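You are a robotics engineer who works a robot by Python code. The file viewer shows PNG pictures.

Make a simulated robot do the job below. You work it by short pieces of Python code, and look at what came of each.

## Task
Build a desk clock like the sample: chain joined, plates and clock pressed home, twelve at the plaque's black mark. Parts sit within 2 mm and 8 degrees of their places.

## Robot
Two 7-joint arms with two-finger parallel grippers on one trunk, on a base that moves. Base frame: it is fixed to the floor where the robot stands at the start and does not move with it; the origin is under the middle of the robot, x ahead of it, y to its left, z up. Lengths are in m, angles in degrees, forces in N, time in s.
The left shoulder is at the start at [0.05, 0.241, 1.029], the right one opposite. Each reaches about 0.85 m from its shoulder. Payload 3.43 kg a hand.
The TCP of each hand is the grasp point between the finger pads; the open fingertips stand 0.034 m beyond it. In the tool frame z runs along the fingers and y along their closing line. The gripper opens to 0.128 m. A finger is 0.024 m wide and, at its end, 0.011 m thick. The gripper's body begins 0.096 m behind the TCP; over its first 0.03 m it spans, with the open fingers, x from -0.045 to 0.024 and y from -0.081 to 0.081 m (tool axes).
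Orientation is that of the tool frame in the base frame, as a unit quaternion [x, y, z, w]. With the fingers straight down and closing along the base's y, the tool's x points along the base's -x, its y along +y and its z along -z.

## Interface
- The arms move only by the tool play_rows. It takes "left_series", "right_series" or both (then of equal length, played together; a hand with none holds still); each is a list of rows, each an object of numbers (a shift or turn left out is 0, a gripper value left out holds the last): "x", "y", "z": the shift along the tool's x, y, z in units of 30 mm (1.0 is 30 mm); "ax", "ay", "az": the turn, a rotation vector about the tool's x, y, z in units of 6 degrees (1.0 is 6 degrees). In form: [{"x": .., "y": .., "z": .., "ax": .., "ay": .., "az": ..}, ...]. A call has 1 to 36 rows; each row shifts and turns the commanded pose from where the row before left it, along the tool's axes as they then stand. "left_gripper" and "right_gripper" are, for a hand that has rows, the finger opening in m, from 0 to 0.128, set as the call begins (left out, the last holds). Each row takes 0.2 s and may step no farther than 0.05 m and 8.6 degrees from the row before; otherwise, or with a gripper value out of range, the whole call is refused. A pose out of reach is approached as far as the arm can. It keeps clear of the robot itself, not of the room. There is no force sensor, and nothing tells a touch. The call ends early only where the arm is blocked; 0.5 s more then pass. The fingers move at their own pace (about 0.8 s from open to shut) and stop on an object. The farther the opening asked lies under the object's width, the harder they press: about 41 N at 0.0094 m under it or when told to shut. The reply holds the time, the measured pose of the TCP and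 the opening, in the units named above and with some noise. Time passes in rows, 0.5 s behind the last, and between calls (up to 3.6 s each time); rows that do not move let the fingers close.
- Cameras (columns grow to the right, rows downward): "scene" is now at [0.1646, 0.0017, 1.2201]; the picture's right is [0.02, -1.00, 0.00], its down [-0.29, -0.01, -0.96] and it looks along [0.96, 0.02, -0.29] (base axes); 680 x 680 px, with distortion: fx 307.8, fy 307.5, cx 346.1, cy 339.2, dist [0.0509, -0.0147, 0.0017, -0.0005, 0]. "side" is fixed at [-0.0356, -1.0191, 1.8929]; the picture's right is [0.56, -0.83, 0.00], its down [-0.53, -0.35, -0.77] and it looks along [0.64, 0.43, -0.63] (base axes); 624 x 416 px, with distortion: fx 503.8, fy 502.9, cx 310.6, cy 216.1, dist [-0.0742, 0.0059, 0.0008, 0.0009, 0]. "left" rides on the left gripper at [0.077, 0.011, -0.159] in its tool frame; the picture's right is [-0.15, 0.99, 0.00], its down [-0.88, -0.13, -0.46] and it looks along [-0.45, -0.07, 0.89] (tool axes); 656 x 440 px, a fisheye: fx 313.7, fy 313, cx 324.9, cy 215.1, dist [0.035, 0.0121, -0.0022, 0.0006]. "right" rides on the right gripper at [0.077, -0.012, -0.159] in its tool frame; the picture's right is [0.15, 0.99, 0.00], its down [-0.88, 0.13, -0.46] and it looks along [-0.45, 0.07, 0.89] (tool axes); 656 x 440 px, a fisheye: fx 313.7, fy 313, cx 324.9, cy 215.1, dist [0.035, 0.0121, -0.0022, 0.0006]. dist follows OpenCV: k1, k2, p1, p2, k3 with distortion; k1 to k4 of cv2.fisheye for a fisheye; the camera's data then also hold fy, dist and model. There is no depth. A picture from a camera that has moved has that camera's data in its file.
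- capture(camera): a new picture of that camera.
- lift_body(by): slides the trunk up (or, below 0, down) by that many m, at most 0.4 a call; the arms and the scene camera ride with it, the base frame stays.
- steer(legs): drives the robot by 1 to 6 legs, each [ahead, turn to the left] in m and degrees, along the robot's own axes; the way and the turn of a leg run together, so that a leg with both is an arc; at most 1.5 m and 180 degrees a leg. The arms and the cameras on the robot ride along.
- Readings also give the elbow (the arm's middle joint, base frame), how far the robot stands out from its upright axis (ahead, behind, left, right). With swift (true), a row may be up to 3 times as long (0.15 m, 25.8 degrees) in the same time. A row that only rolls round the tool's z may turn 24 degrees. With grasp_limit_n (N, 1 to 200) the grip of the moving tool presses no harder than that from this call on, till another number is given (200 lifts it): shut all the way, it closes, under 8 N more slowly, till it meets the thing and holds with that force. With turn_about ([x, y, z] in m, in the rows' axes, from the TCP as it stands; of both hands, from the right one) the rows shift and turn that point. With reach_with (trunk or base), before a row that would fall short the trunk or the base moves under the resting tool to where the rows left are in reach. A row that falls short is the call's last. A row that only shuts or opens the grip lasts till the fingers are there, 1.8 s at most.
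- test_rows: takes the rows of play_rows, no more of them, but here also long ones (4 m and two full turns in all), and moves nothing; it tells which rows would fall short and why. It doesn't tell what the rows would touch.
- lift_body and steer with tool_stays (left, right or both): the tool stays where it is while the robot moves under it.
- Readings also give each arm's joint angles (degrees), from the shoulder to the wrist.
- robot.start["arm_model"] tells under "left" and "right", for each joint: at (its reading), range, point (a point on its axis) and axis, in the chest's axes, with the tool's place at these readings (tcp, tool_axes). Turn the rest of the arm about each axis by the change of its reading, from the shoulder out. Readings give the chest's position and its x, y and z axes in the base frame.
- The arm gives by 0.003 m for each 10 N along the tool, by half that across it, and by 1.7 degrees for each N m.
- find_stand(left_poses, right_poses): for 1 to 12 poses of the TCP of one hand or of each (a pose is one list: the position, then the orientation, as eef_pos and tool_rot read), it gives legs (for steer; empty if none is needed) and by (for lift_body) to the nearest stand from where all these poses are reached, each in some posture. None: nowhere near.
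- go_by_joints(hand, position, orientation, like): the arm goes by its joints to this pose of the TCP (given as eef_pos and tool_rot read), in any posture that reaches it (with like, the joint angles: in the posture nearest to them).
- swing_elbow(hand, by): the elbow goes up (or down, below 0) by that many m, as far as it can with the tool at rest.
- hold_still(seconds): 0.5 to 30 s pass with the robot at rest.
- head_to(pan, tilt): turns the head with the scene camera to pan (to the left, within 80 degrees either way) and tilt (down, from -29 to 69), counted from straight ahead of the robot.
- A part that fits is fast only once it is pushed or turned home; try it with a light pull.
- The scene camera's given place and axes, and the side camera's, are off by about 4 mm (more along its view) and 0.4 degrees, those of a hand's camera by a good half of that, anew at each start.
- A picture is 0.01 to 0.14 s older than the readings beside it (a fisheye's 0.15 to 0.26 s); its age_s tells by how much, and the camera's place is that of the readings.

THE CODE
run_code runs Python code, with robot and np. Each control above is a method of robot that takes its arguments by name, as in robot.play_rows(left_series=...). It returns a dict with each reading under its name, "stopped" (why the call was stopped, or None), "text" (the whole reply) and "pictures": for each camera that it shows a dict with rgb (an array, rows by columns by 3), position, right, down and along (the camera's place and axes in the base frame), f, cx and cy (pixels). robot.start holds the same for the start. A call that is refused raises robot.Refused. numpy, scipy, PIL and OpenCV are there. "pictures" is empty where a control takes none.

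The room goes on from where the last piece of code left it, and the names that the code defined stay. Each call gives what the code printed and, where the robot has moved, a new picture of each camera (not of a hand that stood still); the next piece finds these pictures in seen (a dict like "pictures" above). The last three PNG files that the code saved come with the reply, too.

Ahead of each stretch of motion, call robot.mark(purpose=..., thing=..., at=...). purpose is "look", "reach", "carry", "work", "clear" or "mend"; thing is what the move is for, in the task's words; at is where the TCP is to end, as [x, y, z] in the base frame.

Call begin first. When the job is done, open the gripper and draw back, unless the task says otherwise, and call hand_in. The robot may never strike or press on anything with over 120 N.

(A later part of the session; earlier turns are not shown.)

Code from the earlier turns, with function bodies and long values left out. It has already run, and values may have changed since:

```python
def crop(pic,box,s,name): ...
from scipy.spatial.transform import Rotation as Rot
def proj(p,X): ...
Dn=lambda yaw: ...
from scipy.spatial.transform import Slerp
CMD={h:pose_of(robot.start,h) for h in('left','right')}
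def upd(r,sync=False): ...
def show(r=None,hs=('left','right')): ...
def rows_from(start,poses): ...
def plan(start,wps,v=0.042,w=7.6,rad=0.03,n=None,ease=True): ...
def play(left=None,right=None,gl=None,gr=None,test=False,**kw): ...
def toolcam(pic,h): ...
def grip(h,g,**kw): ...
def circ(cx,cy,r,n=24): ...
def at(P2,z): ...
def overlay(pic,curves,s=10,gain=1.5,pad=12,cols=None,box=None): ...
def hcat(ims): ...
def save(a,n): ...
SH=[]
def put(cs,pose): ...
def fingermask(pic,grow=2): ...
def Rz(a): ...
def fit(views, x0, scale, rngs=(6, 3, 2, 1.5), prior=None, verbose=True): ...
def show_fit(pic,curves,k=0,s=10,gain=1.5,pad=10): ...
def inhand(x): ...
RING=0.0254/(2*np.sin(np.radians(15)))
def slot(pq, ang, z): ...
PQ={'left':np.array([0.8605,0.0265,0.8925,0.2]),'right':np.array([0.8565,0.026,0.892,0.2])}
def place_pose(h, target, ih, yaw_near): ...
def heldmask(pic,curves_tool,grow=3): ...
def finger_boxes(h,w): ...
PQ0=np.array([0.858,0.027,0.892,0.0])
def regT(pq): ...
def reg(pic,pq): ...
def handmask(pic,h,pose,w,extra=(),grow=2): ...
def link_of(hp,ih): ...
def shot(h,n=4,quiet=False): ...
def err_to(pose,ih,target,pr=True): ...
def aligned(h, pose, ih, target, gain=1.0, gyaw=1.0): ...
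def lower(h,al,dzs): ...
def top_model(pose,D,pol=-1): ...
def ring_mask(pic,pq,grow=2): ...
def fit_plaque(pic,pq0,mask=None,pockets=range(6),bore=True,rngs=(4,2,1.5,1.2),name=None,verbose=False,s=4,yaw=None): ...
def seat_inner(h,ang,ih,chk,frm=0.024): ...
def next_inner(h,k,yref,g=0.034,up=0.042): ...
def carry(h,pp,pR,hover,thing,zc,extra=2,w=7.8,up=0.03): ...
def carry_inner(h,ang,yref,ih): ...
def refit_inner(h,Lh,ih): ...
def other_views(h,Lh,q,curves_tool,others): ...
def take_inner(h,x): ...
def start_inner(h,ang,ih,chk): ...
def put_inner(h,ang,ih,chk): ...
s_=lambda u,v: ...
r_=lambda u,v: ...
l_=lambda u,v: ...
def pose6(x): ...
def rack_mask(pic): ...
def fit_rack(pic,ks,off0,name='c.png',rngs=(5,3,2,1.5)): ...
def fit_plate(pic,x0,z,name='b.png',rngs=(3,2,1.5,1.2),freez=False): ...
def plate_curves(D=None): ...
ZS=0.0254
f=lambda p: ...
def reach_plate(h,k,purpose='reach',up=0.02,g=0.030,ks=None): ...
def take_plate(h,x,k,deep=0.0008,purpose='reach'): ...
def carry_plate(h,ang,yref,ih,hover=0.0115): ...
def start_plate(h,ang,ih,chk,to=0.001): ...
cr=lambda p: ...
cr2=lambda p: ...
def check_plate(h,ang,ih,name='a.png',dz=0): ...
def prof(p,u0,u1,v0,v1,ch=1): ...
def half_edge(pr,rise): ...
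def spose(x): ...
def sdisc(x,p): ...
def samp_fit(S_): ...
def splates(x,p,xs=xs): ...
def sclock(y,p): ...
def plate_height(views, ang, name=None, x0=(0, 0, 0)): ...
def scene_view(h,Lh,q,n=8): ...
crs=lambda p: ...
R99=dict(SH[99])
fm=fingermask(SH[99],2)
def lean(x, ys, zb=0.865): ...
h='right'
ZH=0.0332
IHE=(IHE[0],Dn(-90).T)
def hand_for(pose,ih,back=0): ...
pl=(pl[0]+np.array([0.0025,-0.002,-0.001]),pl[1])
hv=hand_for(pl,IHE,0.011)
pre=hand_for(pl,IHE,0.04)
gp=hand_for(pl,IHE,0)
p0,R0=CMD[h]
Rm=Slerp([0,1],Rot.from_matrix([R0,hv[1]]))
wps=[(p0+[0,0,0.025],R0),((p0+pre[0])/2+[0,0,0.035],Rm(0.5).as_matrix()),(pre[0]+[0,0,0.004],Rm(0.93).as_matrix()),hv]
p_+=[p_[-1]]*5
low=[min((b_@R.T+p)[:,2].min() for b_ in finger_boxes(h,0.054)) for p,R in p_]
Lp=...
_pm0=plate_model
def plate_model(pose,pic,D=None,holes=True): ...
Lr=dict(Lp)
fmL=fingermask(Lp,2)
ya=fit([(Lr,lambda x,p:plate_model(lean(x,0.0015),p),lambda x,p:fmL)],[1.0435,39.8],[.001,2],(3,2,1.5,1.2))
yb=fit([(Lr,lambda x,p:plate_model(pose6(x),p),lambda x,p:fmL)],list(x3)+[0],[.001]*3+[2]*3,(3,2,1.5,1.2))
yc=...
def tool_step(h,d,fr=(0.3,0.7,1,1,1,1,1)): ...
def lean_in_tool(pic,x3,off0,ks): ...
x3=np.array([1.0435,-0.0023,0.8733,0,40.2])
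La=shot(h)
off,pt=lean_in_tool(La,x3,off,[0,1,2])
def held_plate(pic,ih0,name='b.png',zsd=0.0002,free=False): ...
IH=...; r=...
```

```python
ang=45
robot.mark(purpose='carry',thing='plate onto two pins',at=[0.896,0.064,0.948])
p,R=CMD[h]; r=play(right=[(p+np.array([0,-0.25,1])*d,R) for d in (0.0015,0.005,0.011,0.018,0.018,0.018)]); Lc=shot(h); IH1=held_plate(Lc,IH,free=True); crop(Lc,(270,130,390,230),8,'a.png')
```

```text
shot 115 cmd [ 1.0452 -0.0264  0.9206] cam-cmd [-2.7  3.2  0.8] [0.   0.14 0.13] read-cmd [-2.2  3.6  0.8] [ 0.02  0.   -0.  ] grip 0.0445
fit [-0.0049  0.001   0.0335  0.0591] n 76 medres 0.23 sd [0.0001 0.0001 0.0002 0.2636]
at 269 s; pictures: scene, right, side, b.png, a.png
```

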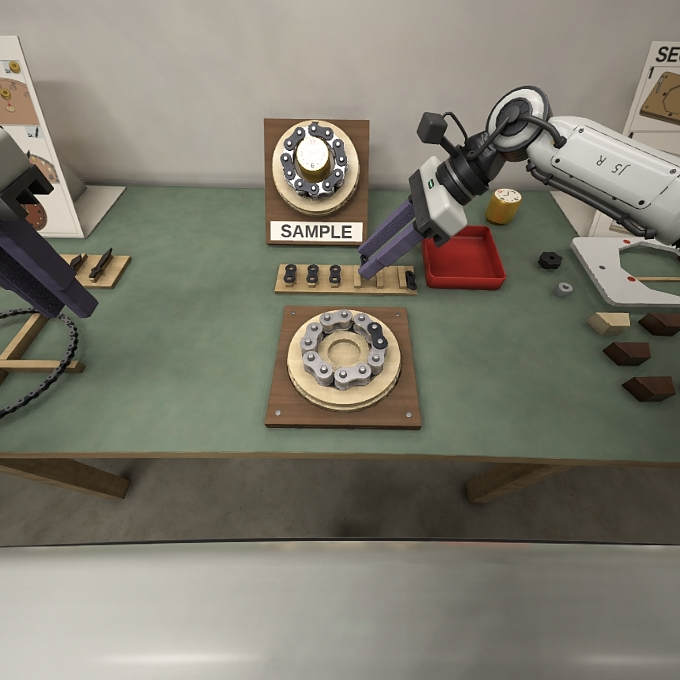

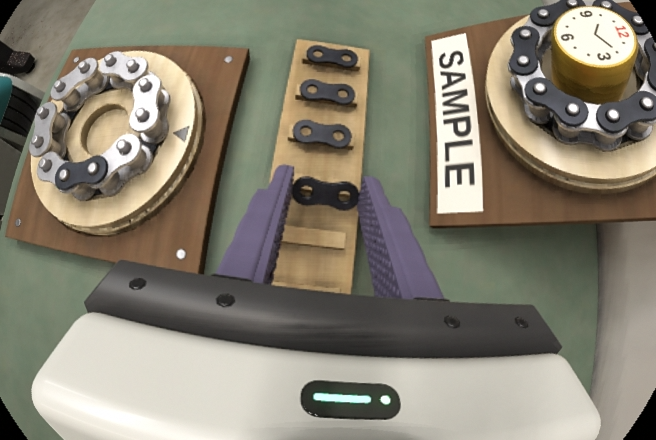

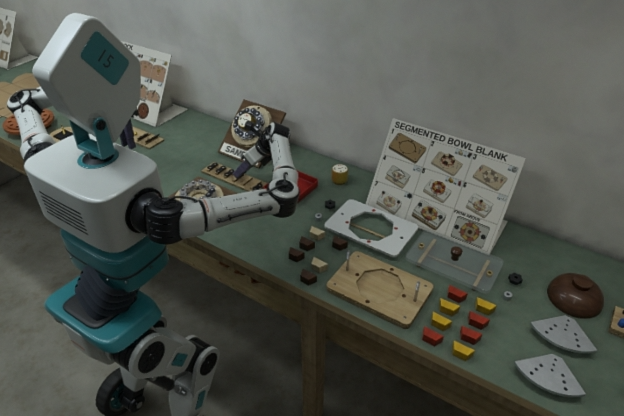

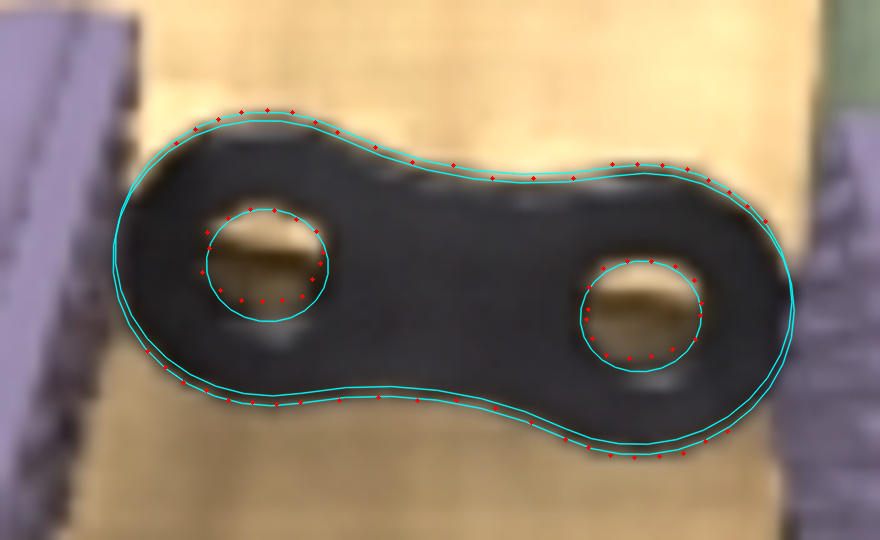

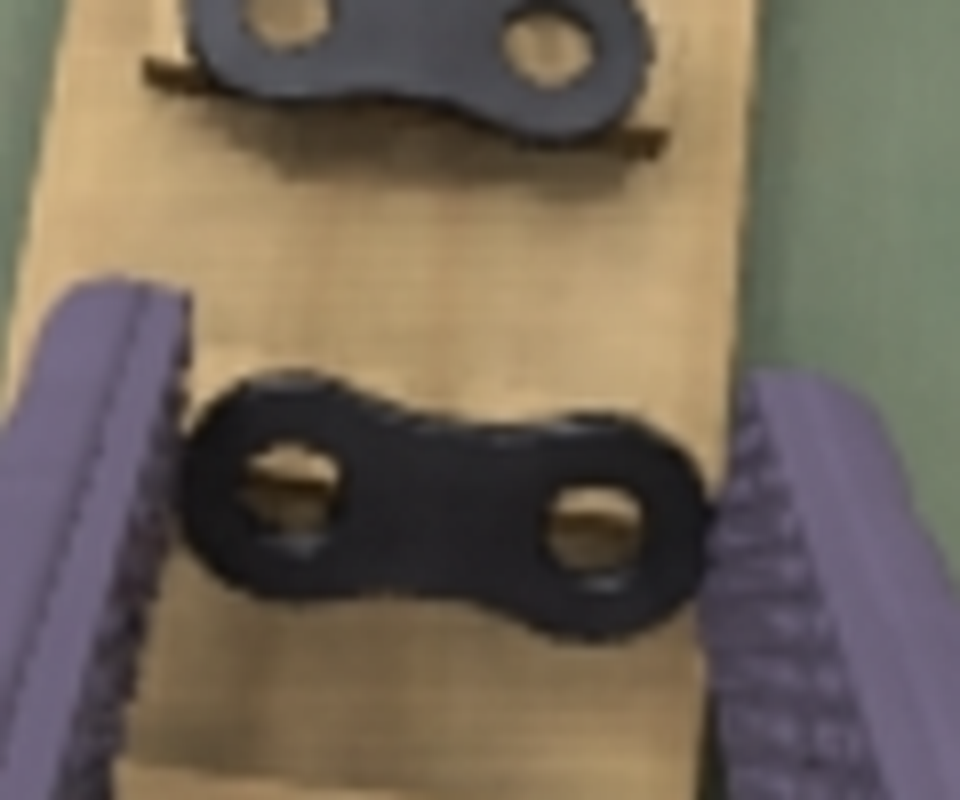

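```python
IH=IH1; PQ[h]=np.array([0.8625,0.0257,0.8892,0.25])
def carry_plate(h,ang,yref,ih,hover=0.0115,minw=0.018,f=0.2):
    pp,pR=place_pose(h,slot(PQ[h],ang,PQ[h][2]+ZS),ih,yref); p0,R0=CMD[h]; zc=pp[2]+0.030
    robot.mark(purpose='carry',thing='plate onto two pins',at=[float(v) for v in pp])
    sl=Slerp([0,1],Rot.from_matrix([R0,pR]))
    wps=[(np.r_[p0[:2]+(pp-p0)[:2]*f,zc-0.006],sl(f+0.05).as_matrix()),(np.r_[pp[:2],zc],pR),(pp+[0,0,hover],pR)]
    p_=plan(CMD[h],wps,rad=0.02,v=0.034,w=7.8); p_+=[p_[-1]]*5
    r=robot.test_rows(**{h+'_series':rows_from(CMD[h],p_)})
    if 'every row is in reach' not in r['text']: print(r['text']); raise Exception('reach')
    r=play(**{h:p_})
    if r[h+'_grip_width']<minw: print('EMPTY HAND',r[h+'_grip_width']); return None
    chk=check_plate(h,ang,ih); PQ[h]=chk[1]; crop(chk[0],(270,130,390,240),8,'c.png'); return chk
chk=carry_plate(h,ang,-135,IH,minw=0.042); show(hs=[h])
if chk: IH1=held_plate(chk[0],IH,free=True)
```

```text
shot 116 cmd [0.8985 0.0636 0.9596] cam-cmd [-2.5  4.3  0.9] [0.08 0.28 0.19] read-cmd [-2.   2.8  1.6] [-0.09  0.21  0.22] grip 0.0445
fit [0.8636 0.024  0.8895 0.1574] n 98 medres 0.30 sd [0.0001 0.0001 0.0005 0.2233]
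  part vs place: along 2.13, inward -0.35, up 11.16 mm, turn 0.28; tilt [-0.26 -0.14]
t 272.2 stopped None base [0.4784, 0.0135, 1.0] chest [0.4779, 0.0166, 1.1266] out [0.488, 0.28, 0.583, 0.303]
right [0.8965 0.0664 0.9612] yaw -134.46 err mm [-2.   2.8  1.6] deg [-0.09  0.21  0.22] grip 0.0445 [102.1, 5.5, -91.9, 86.8, -77.7, 90.1, 36.7]
fit [-0.005   0.0012  0.0335  0.2335] n 62 medres 0.22 sd [0.0001 0.0001 0.0002 0.2957]
at 272 s; pictures: scene, right, side, a.png, c.png, b.png
```

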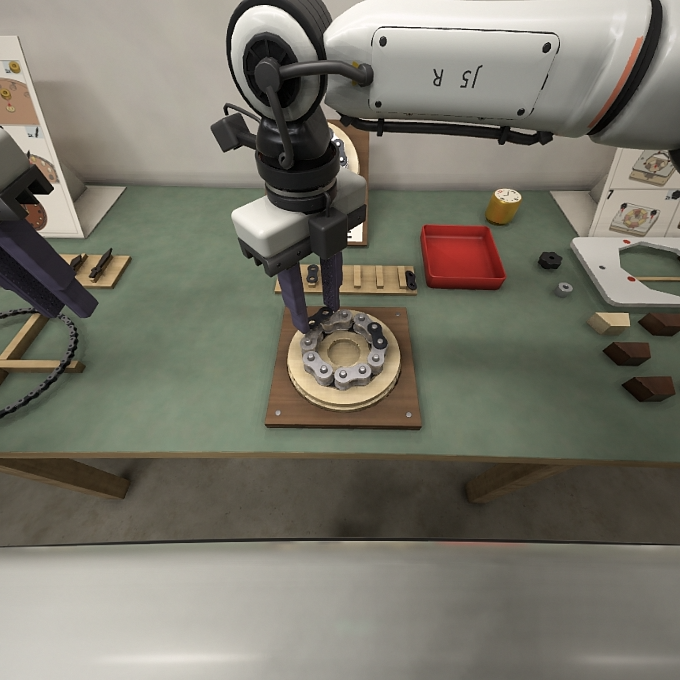

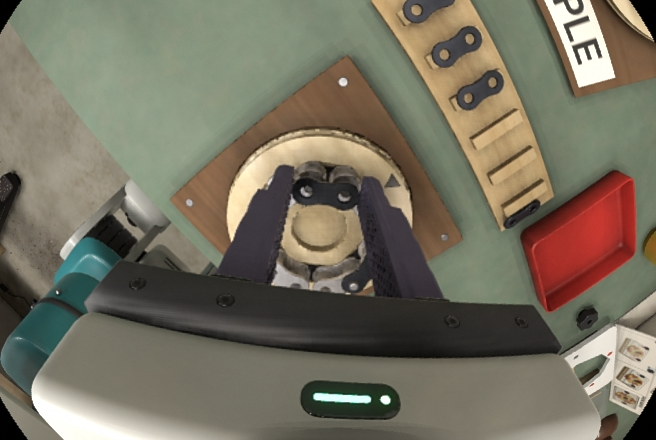

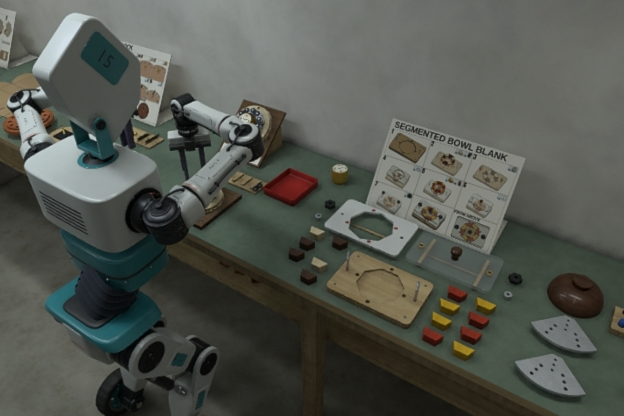

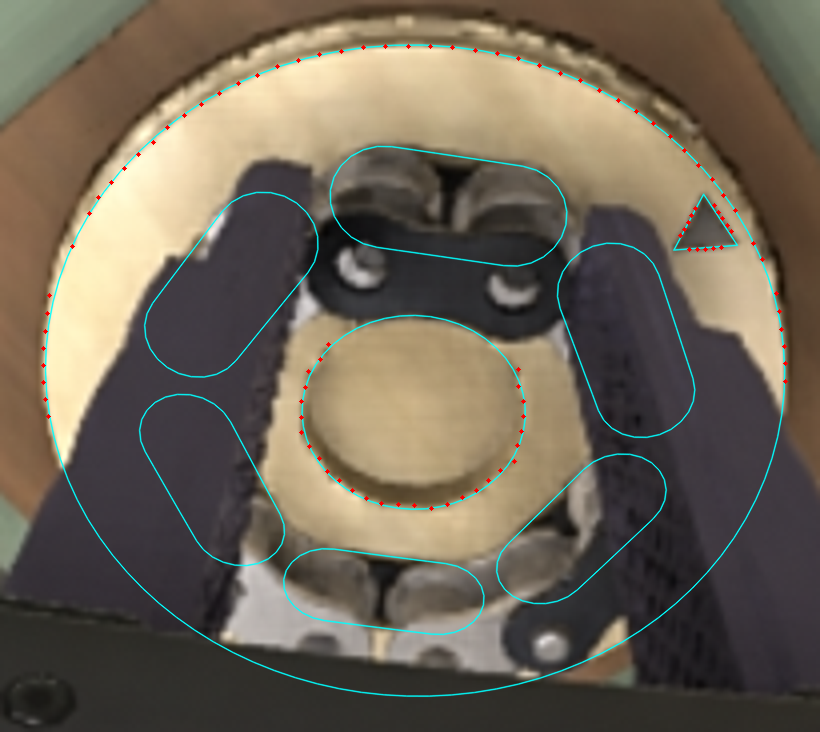

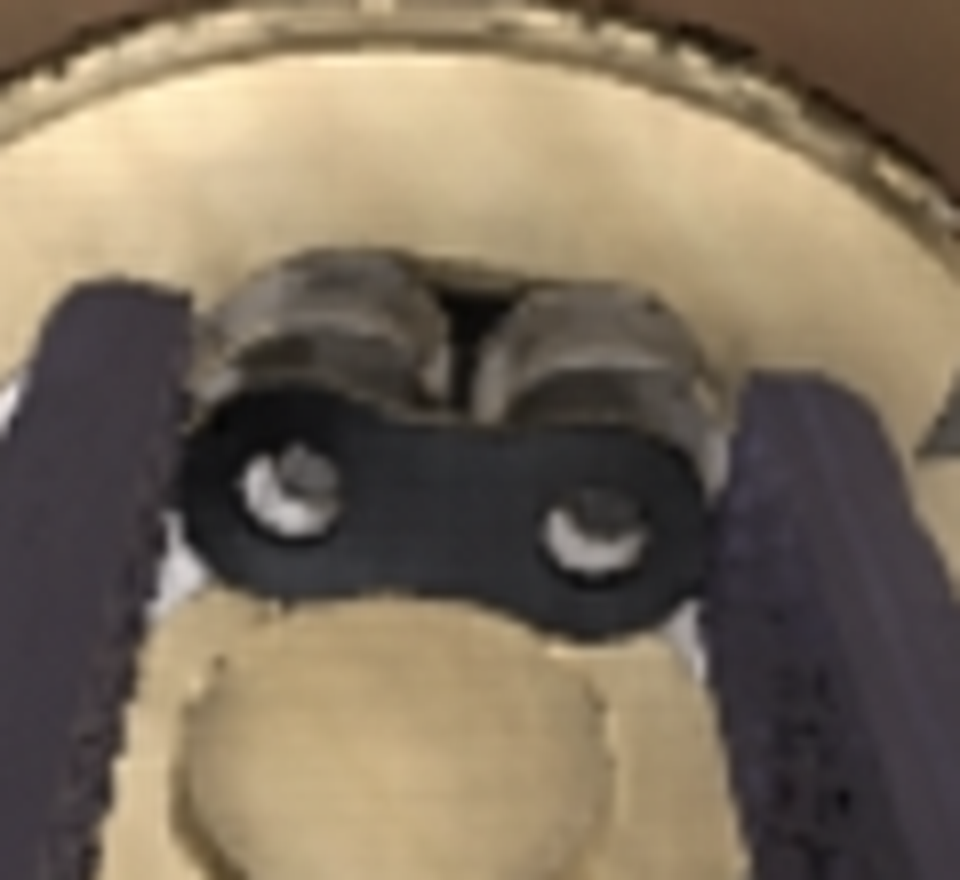

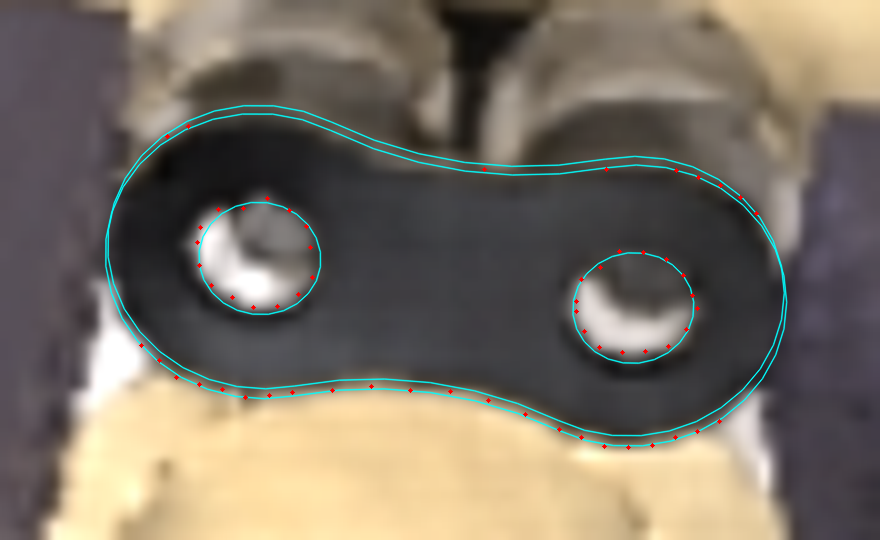

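```python
c2,al=start_plate(h,ang,IH,chk,to=0.0015); show(hs=[h]); IH1=held_plate(c2[0],IH,free=True); crop(c2[0],(270,130,390,240),8,'c.png')
```

```text
shot 117 cmd [0.8997 0.062  0.9499] cam-cmd [-1.7  4.3  3.9] [-0.01  0.35 -0.05] read-cmd [-3.2  3.3  4.9] [ 0.02  0.26 -0.01] grip 0.0445
fit [0.8638 0.0235 0.8871 0.3587] n 96 medres 0.24 sd [0.0001 0.0001 0.0004 0.2203]
  part vs place: along 0.61, inward -0.13, up 3.94 mm, turn -0.44; tilt [-0.24 -0.25]
t 273.9 stopped None base [0.4784, 0.0135, 1.0] chest [0.4777, 0.0165, 1.1267] out [0.49, 0.28, 0.583, 0.304]
right [0.8965 0.0653 0.9548] yaw -134.97 err mm [-3.2  3.3  4.9] deg [ 0.02  0.26 -0.01] grip 0.0445 [101.5, 5.7, -92.4, 87.0, -78.2, 89.5, 37.1]
fit [-0.005   0.0008  0.0336 -0.9987] n 53 medres 0.27 sd [0.0002 0.0001 0.0004 0.3814]
at 274 s; pictures: scene, right, side, a.png, b.png, c.png
```

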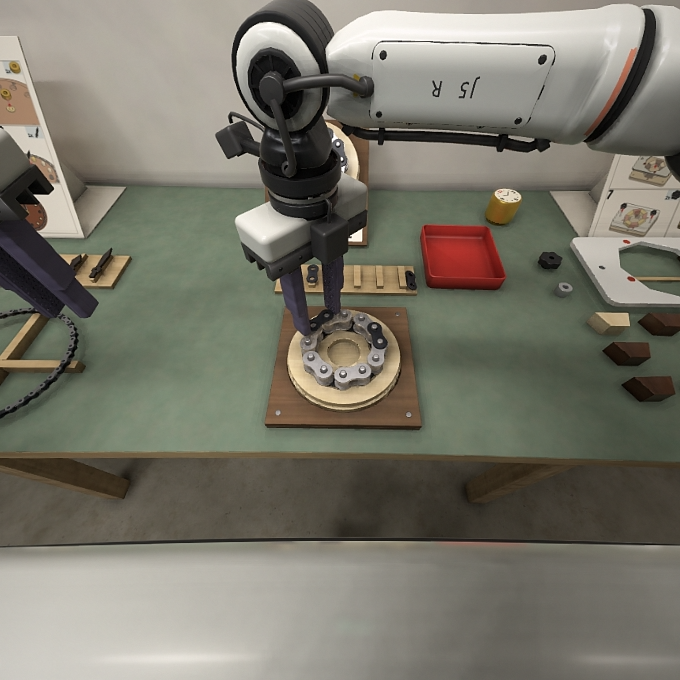

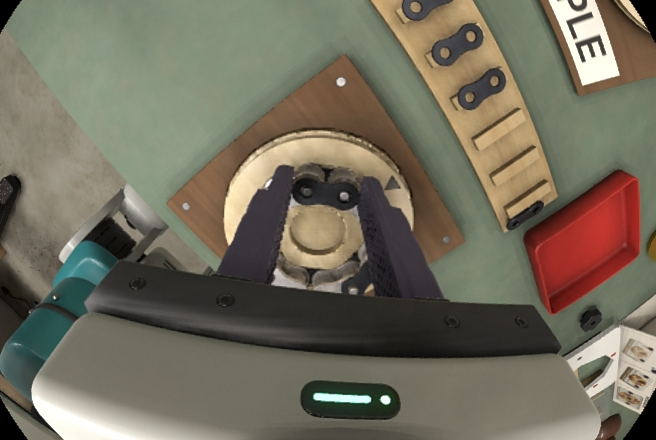

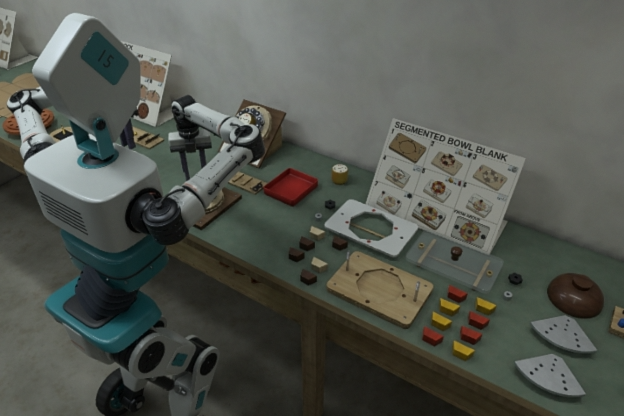

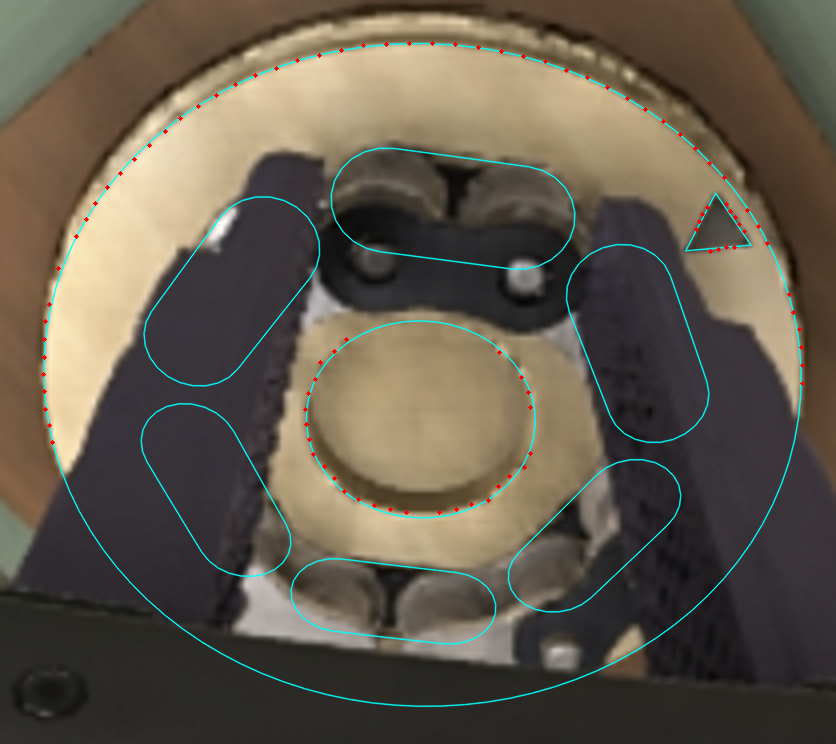

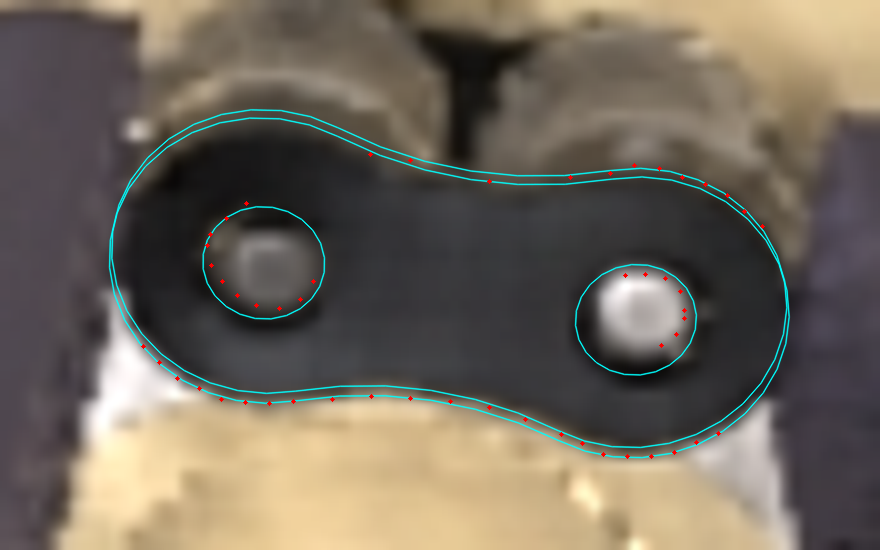

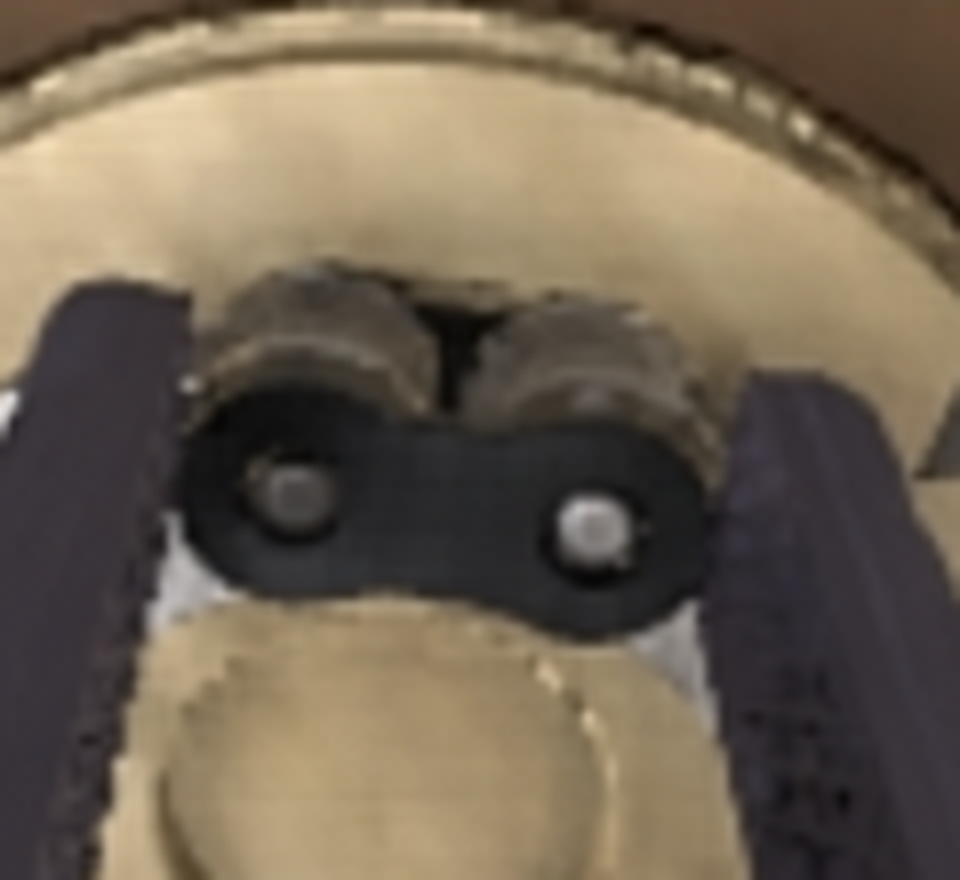

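```python
IH=IH1
d,a_=err_to(c2[0]['pose'],IH,c2[2])
al2=aligned(h,c2[0]['pose'],IH,c2[2],1.0,0.85); al2=(np.r_[al2[0][:2],al[0][2]],al2[1]); al=al2
robot.mark(purpose='carry',thing='plate onto two pins',at=[float(v) for v in al[0]])
lower(h,al,[0.0048,0.0048,0.0035,0.002,0.001,0.001,0.001,0.001])
c2=check_plate(h,ang,IH); IH1=held_plate(c2[0],IH,free=True); crop(c2[0],(270,130,390,240),8,'c.png')
```

```text
part vs place: along 0.88, inward -0.01, up 3.81 mm, turn -1.44; tilt [-0.24 -0.25]
shot 118 cmd [0.9002 0.0614 0.9494] cam-cmd [-2.5  4.7  5. ] [0.16 0.15 0.04] read-cmd [-3.5  3.8  5.3] [0.   0.   0.14] grip 0.0445
fit [0.8639 0.0233 0.8864 0.2641] n 88 medres 0.28 sd [0.0001 0.0001 0.0005 0.2044]
  part vs place: along 0.28, inward -0.24, up 4.03 mm, turn -0.02; tilt [-0.22  0.  ]
fit [-0.0061  0.0019  0.0355  1.8043] n 64 medres 0.29 sd [0.0007 0.0001 0.0015 0.4949]
at 276 s; pictures: scene, side, a.png, b.png, c.png
```

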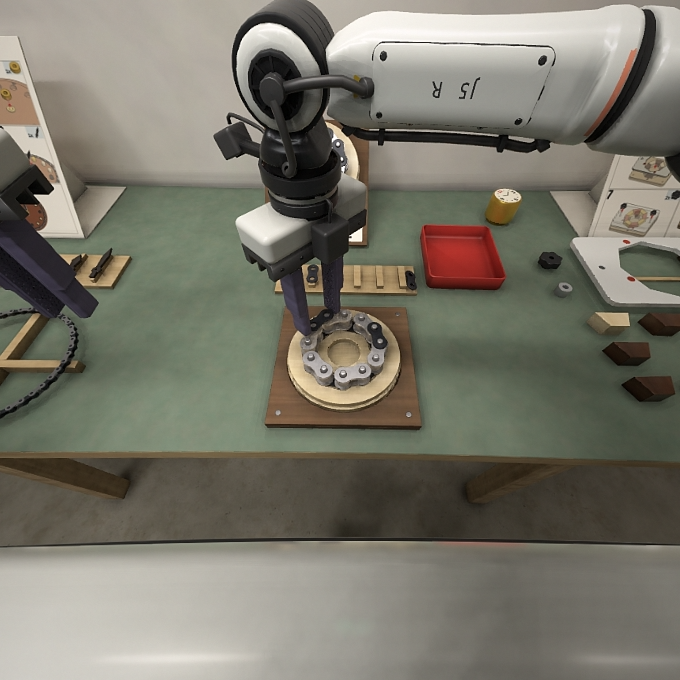

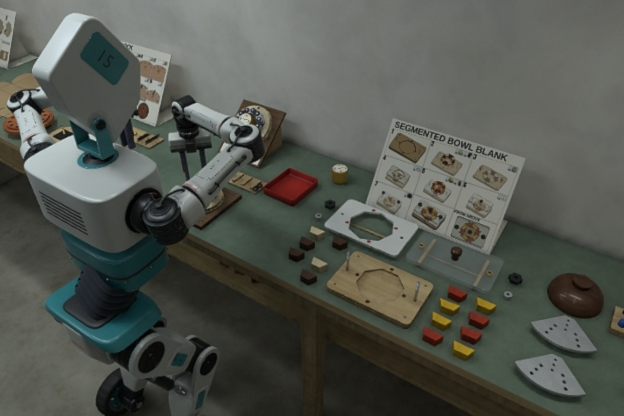

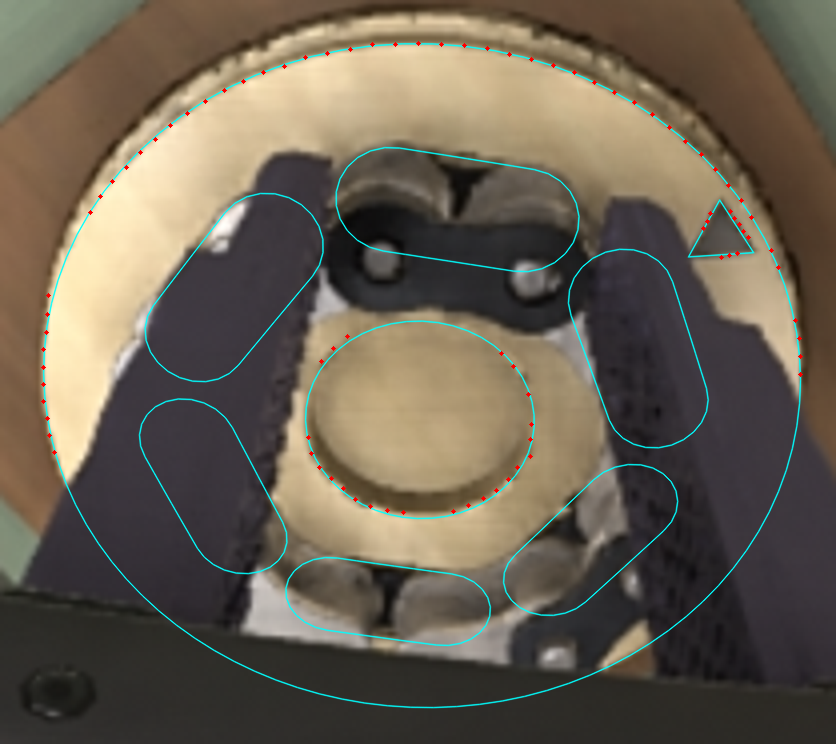

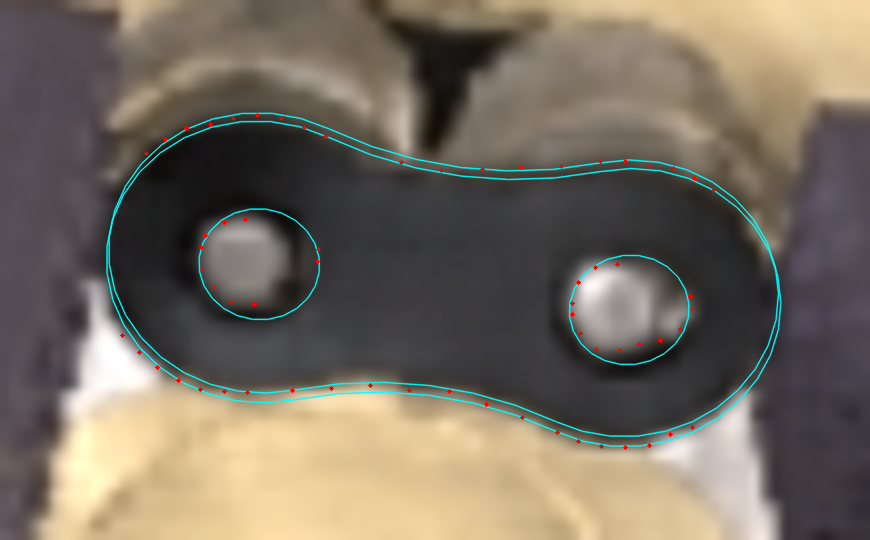

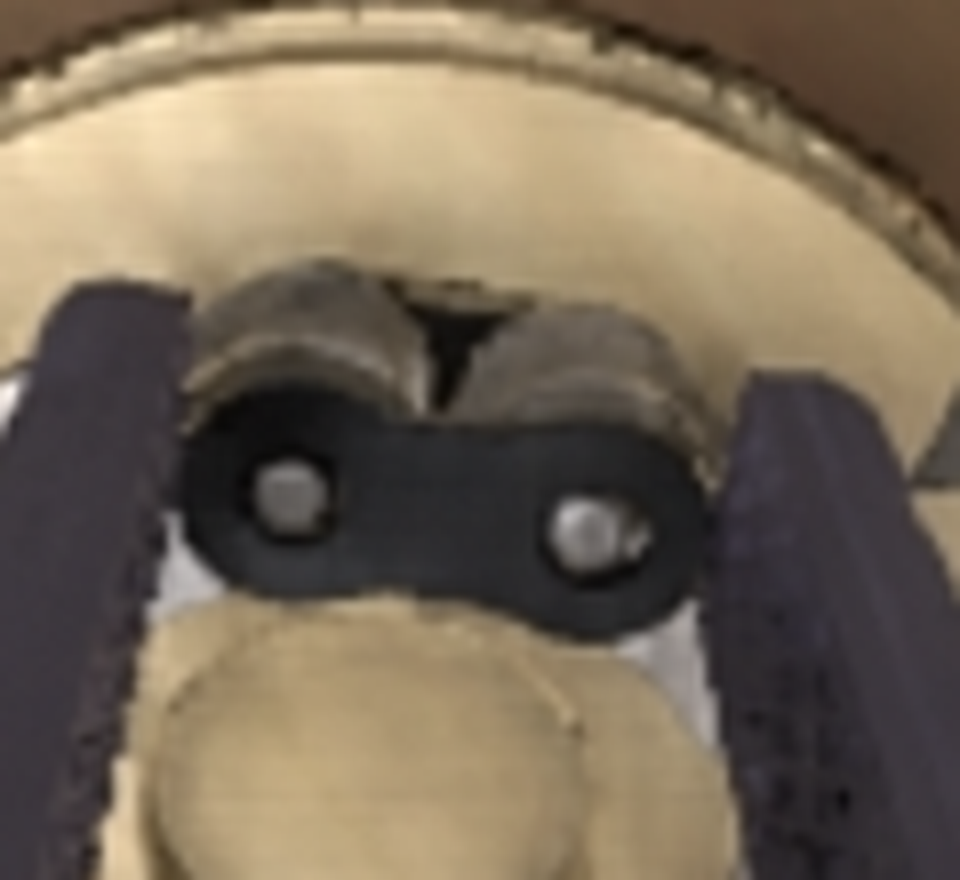

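```python
Lh=c2[0]; q=c2[1]
hp,ov=other_views(h,Lh,q,put(plate_curves(),IH),['scene','left'])
pins=[]
for k in range(12):
    a_=np.radians(30*k+PQ0[3]); pins.append(at(circ(PQ0[0]+RING*np.cos(a_),PQ0[1]+RING*np.sin(a_),.004)[0],PQ0[2]+.0275))
fb=[(b_@hp[1].T+hp[0])[[0,2,6,4]] for i,b_ in enumerate(finger_boxes(h,Lh['grip'])) if i in(0,2)]
cur=put(put(plate_curves(),IH),hp)[:1]+fb+pins[:4]
cols=[(0,255,255)]+[(255,255,0)]*2+[(255,0,0)]*4
ims=[]
for p in ov:
    uv=proj(p,np.vstack(cur)); box=(int(uv[:,0].min()-8),int(uv[:,1].min()-8),int(uv[:,0].max()+8),int(uv[:,1].max()+8))
    ims.append(hcat([overlay(p,cur,s=12,gain=1.3,cols=cols,box=box),overlay(p,[np.zeros((2,3))+[0.8,0,0]],s=12,gain=1.3,box=box)]))
save(ims[0],'a.png'); save(ims[1],'b.png')
sl=slot(PQ0,ang,PQ0[2]); print([np.round((f-sl[0])@sl[1]*1000,1) for f in fb])
```

```text
fit [0.8591 0.0271 0.8912 0.25  ] n 113 medres 0.13 sd [0.0001 0.0001 0.0003 0.1675]
fit [0.8634 0.0266 0.8924 0.2501] n 86 medres 0.12 sd [0.0001 0.0002 0.0002 0.1502]
[array([[ 22.2,   7. ,  28.2],
       [ 32.7,   7.2,  28.2],
       [ 33.1, -16.4,  28.2],
       [ 22.6, -16.6,  28.2]]), array([[-22.3,   6.2,  28. ],
       [-32.8,   6. ,  28. ],
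       [-32.4, -17.6,  28. ],
       [-21.9, -17.4,  28. ]])]
at 276 s; pictures: a.png, b.png
```

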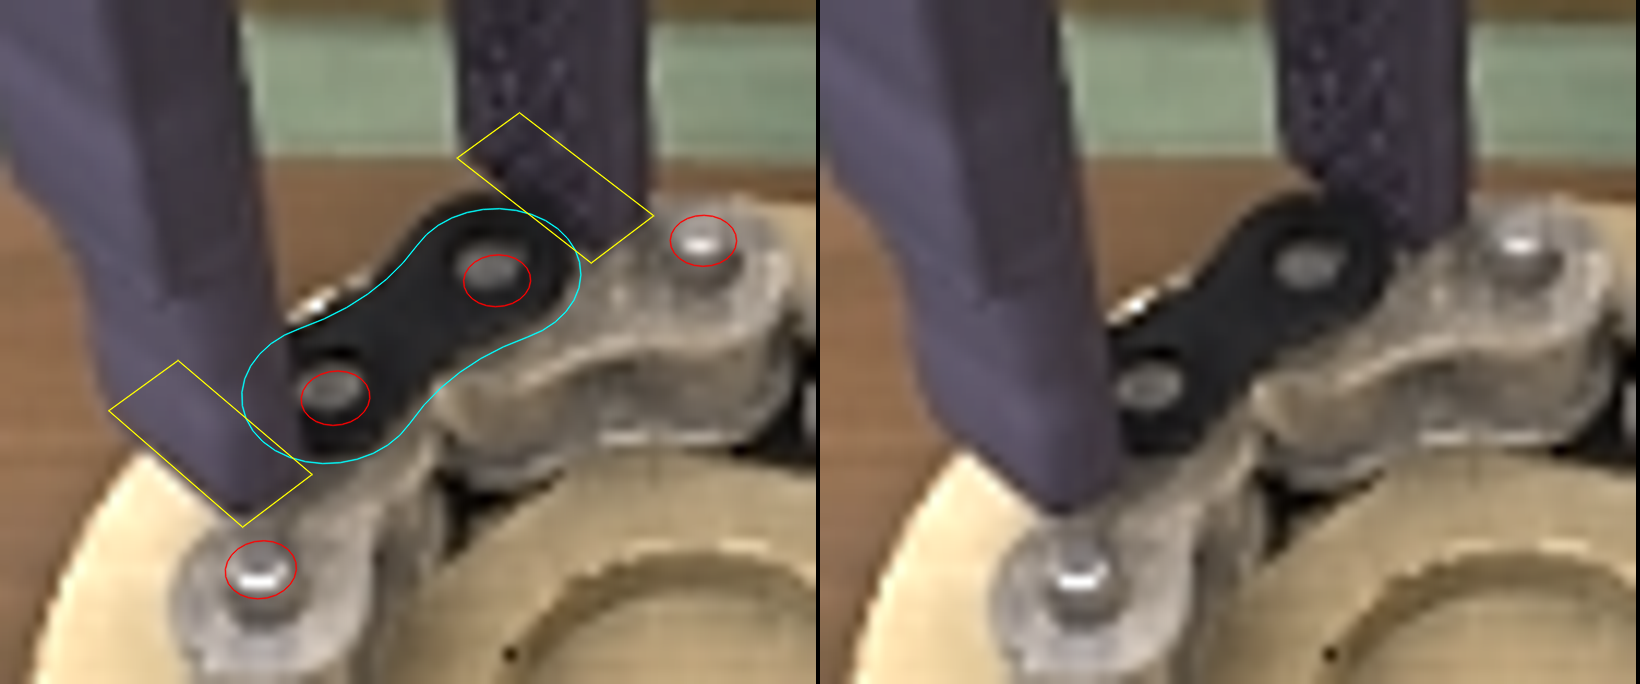

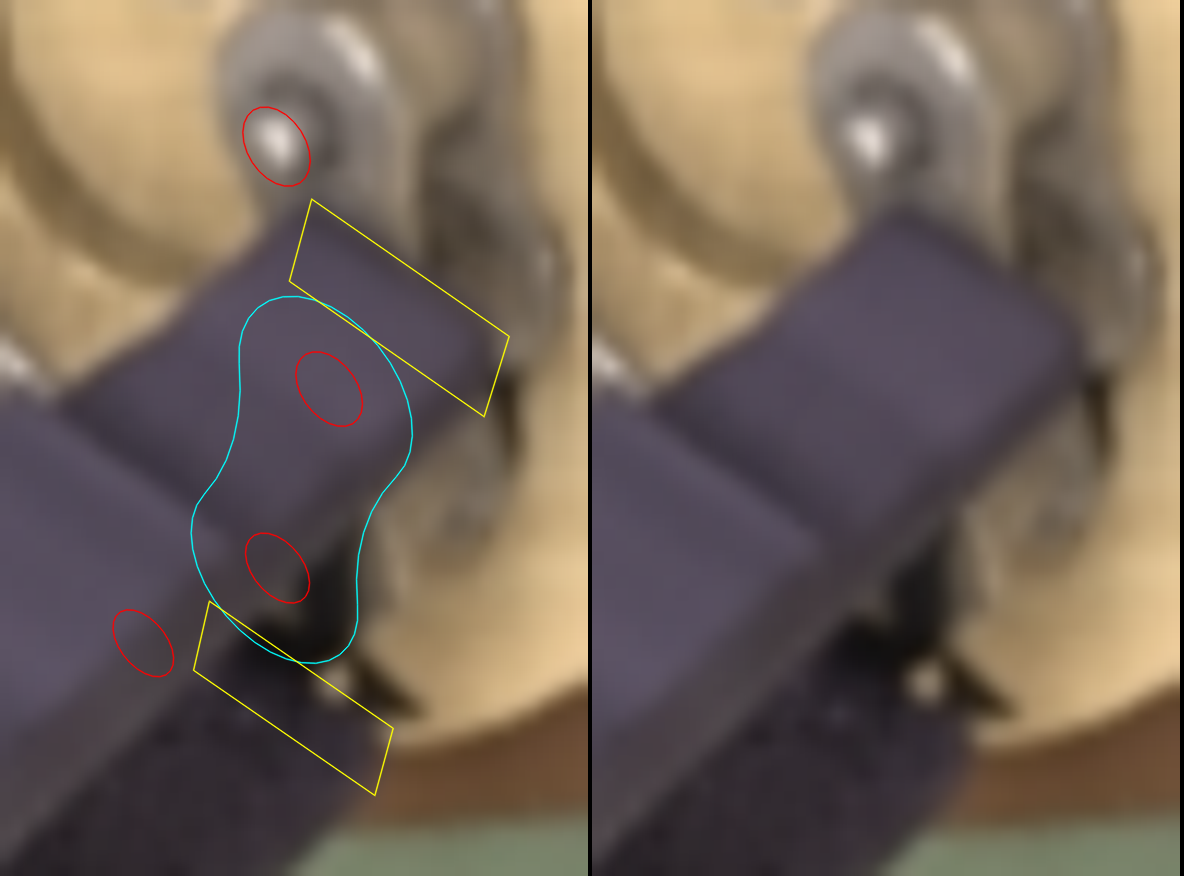

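```python
def tri_plate(h,Lh,q,ih,ang,Sr=None,name='b.png'):
    # plate's place from the hand camera's ray and the head camera's outline; both registered on the plaque
    M,t=regT(q); hp=(M@Lh['pose'][0]+t,M@Lh['pose'][1]); lk=link_of(hp,ih); cam=M@Lh['position']+t
    d=cam-np.r_[PQ0[:2]+0.6*(lk[0][:2]-PQ0[:2]),PQ0[2]]; d/=d[2]
    if Sr is None:
        Sx,qq,hm=scene_view(h,Lh,q); Sr=reg(Sx,qq)
    hm=handmask(Sr,h,hp,Lh['grip'],[],2)
    ps=lambda x:(lk[0]+d*x[0]+np.array([x[1],x[2],0]),lk[1])
    x=fit([(Sr,lambda x,p:plate_model(ps(x),p,holes=False),lambda x,p:hm)],[0,0,0],[.001]*3,(2.5,1.5,1.2),prior=[1,.00015,.00015])
    if name: save(show_fit(Sr,put(plate_curves(),ps(x)),s=12,gain=1.4),name)
    q2=q.copy(); q2[:3]-=M.T@(d*x[0]+[x[1],x[2],0]); return q2
IH=(np.array([-0.005,0.0011,0.0335]),IHE[1])
q2=tri_plate(h,Lh,q,IH,ang,ov[0]); print(q,q2); err_to(Lh['pose'],IH,slot(q2,ang,q2[2]+ZS))
for si in (116,117,118):
    L_=SH[si]; m=heldmask(L_,put(plate_curves(),IH),3)|ring_mask(L_,q)
    for bore in (True,False):
        print(si,bore,fit_plaque(L_,q+[0,0,0.002*(si==116),0],m,[],bore=bore))
```

```text
fit [ 0.0016 -0.      0.0001] n 28 medres 0.15 sd [0.0002 0.0001 0.0001]
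[0.8639 0.0233 0.8864 0.2641] [0.8635 0.0227 0.8847 0.2641]
  part vs place: along 0.11, inward -1.00, up 5.77 mm, turn 1.05; tilt [-0.22  0.  ]
116 True [0.8636 0.024  0.8895 0.1574]
116 False [0.8637 0.0242 0.8908 0.4245]
117 True [0.8638 0.0235 0.8871 0.3585]
117 False [0.864  0.0235 0.8877 0.4428]
118 True [0.8639 0.0233 0.8864 0.264 ]
118 False [0.8641 0.0233 0.8871 0.5271]
at 276 s; pictures: b.png
```

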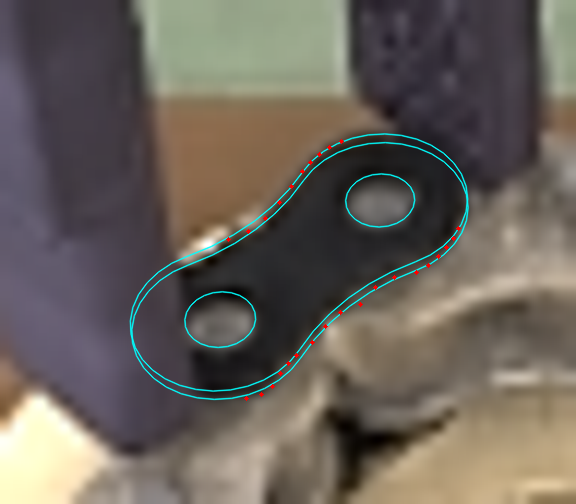

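```python
sl=slot(q2,ang,0); al=(al[0]+sl[1]@[0.0001,0.0011,0]+[0,0,-0.0017],al[1])
robot.mark(purpose='carry',thing='plate onto two pins',at=[float(v) for v in al[0]])
lower(h,al,[0.0068,0.0068,0.0055,0.0035,0.002,0.0012,0.0012,0.0012,0.0012])
c2=check_plate(h,ang,IH); q2=tri_plate(h,c2[0],c2[1],IH,ang); err_to(c2[0]['pose'],IH,slot(q2,ang,q2[2]+ZS)); crop(c2[0],(270,130,390,240),8,'c.png')
```

```text
shot 120 cmd [0.8994 0.0607 0.9479] cam-cmd [-3.5  4.9  1.8] [ 0.06  0.12 -0.02] read-cmd [-2.7  3.5  1.9] [0.   0.   0.14] grip 0.0445
fit [0.8633 0.023  0.8878 0.0709] n 88 medres 0.25 sd [0.0001 0.0001 0.0003 0.2023]
  part vs place: along -0.02, inward 0.23, up 1.26 mm, turn 1.17; tilt [-0.12 -0.04]
fit [ 0.001 -0.     0.   ] n 26 medres 0.15 sd [0.0001 0.0001 0.0001]
  part vs place: along 0.08, inward -0.24, up 2.24 mm, turn 1.17; tilt [-0.12 -0.04]
at 278 s; pictures: scene, right, side, a.png, b.png, c.png
```

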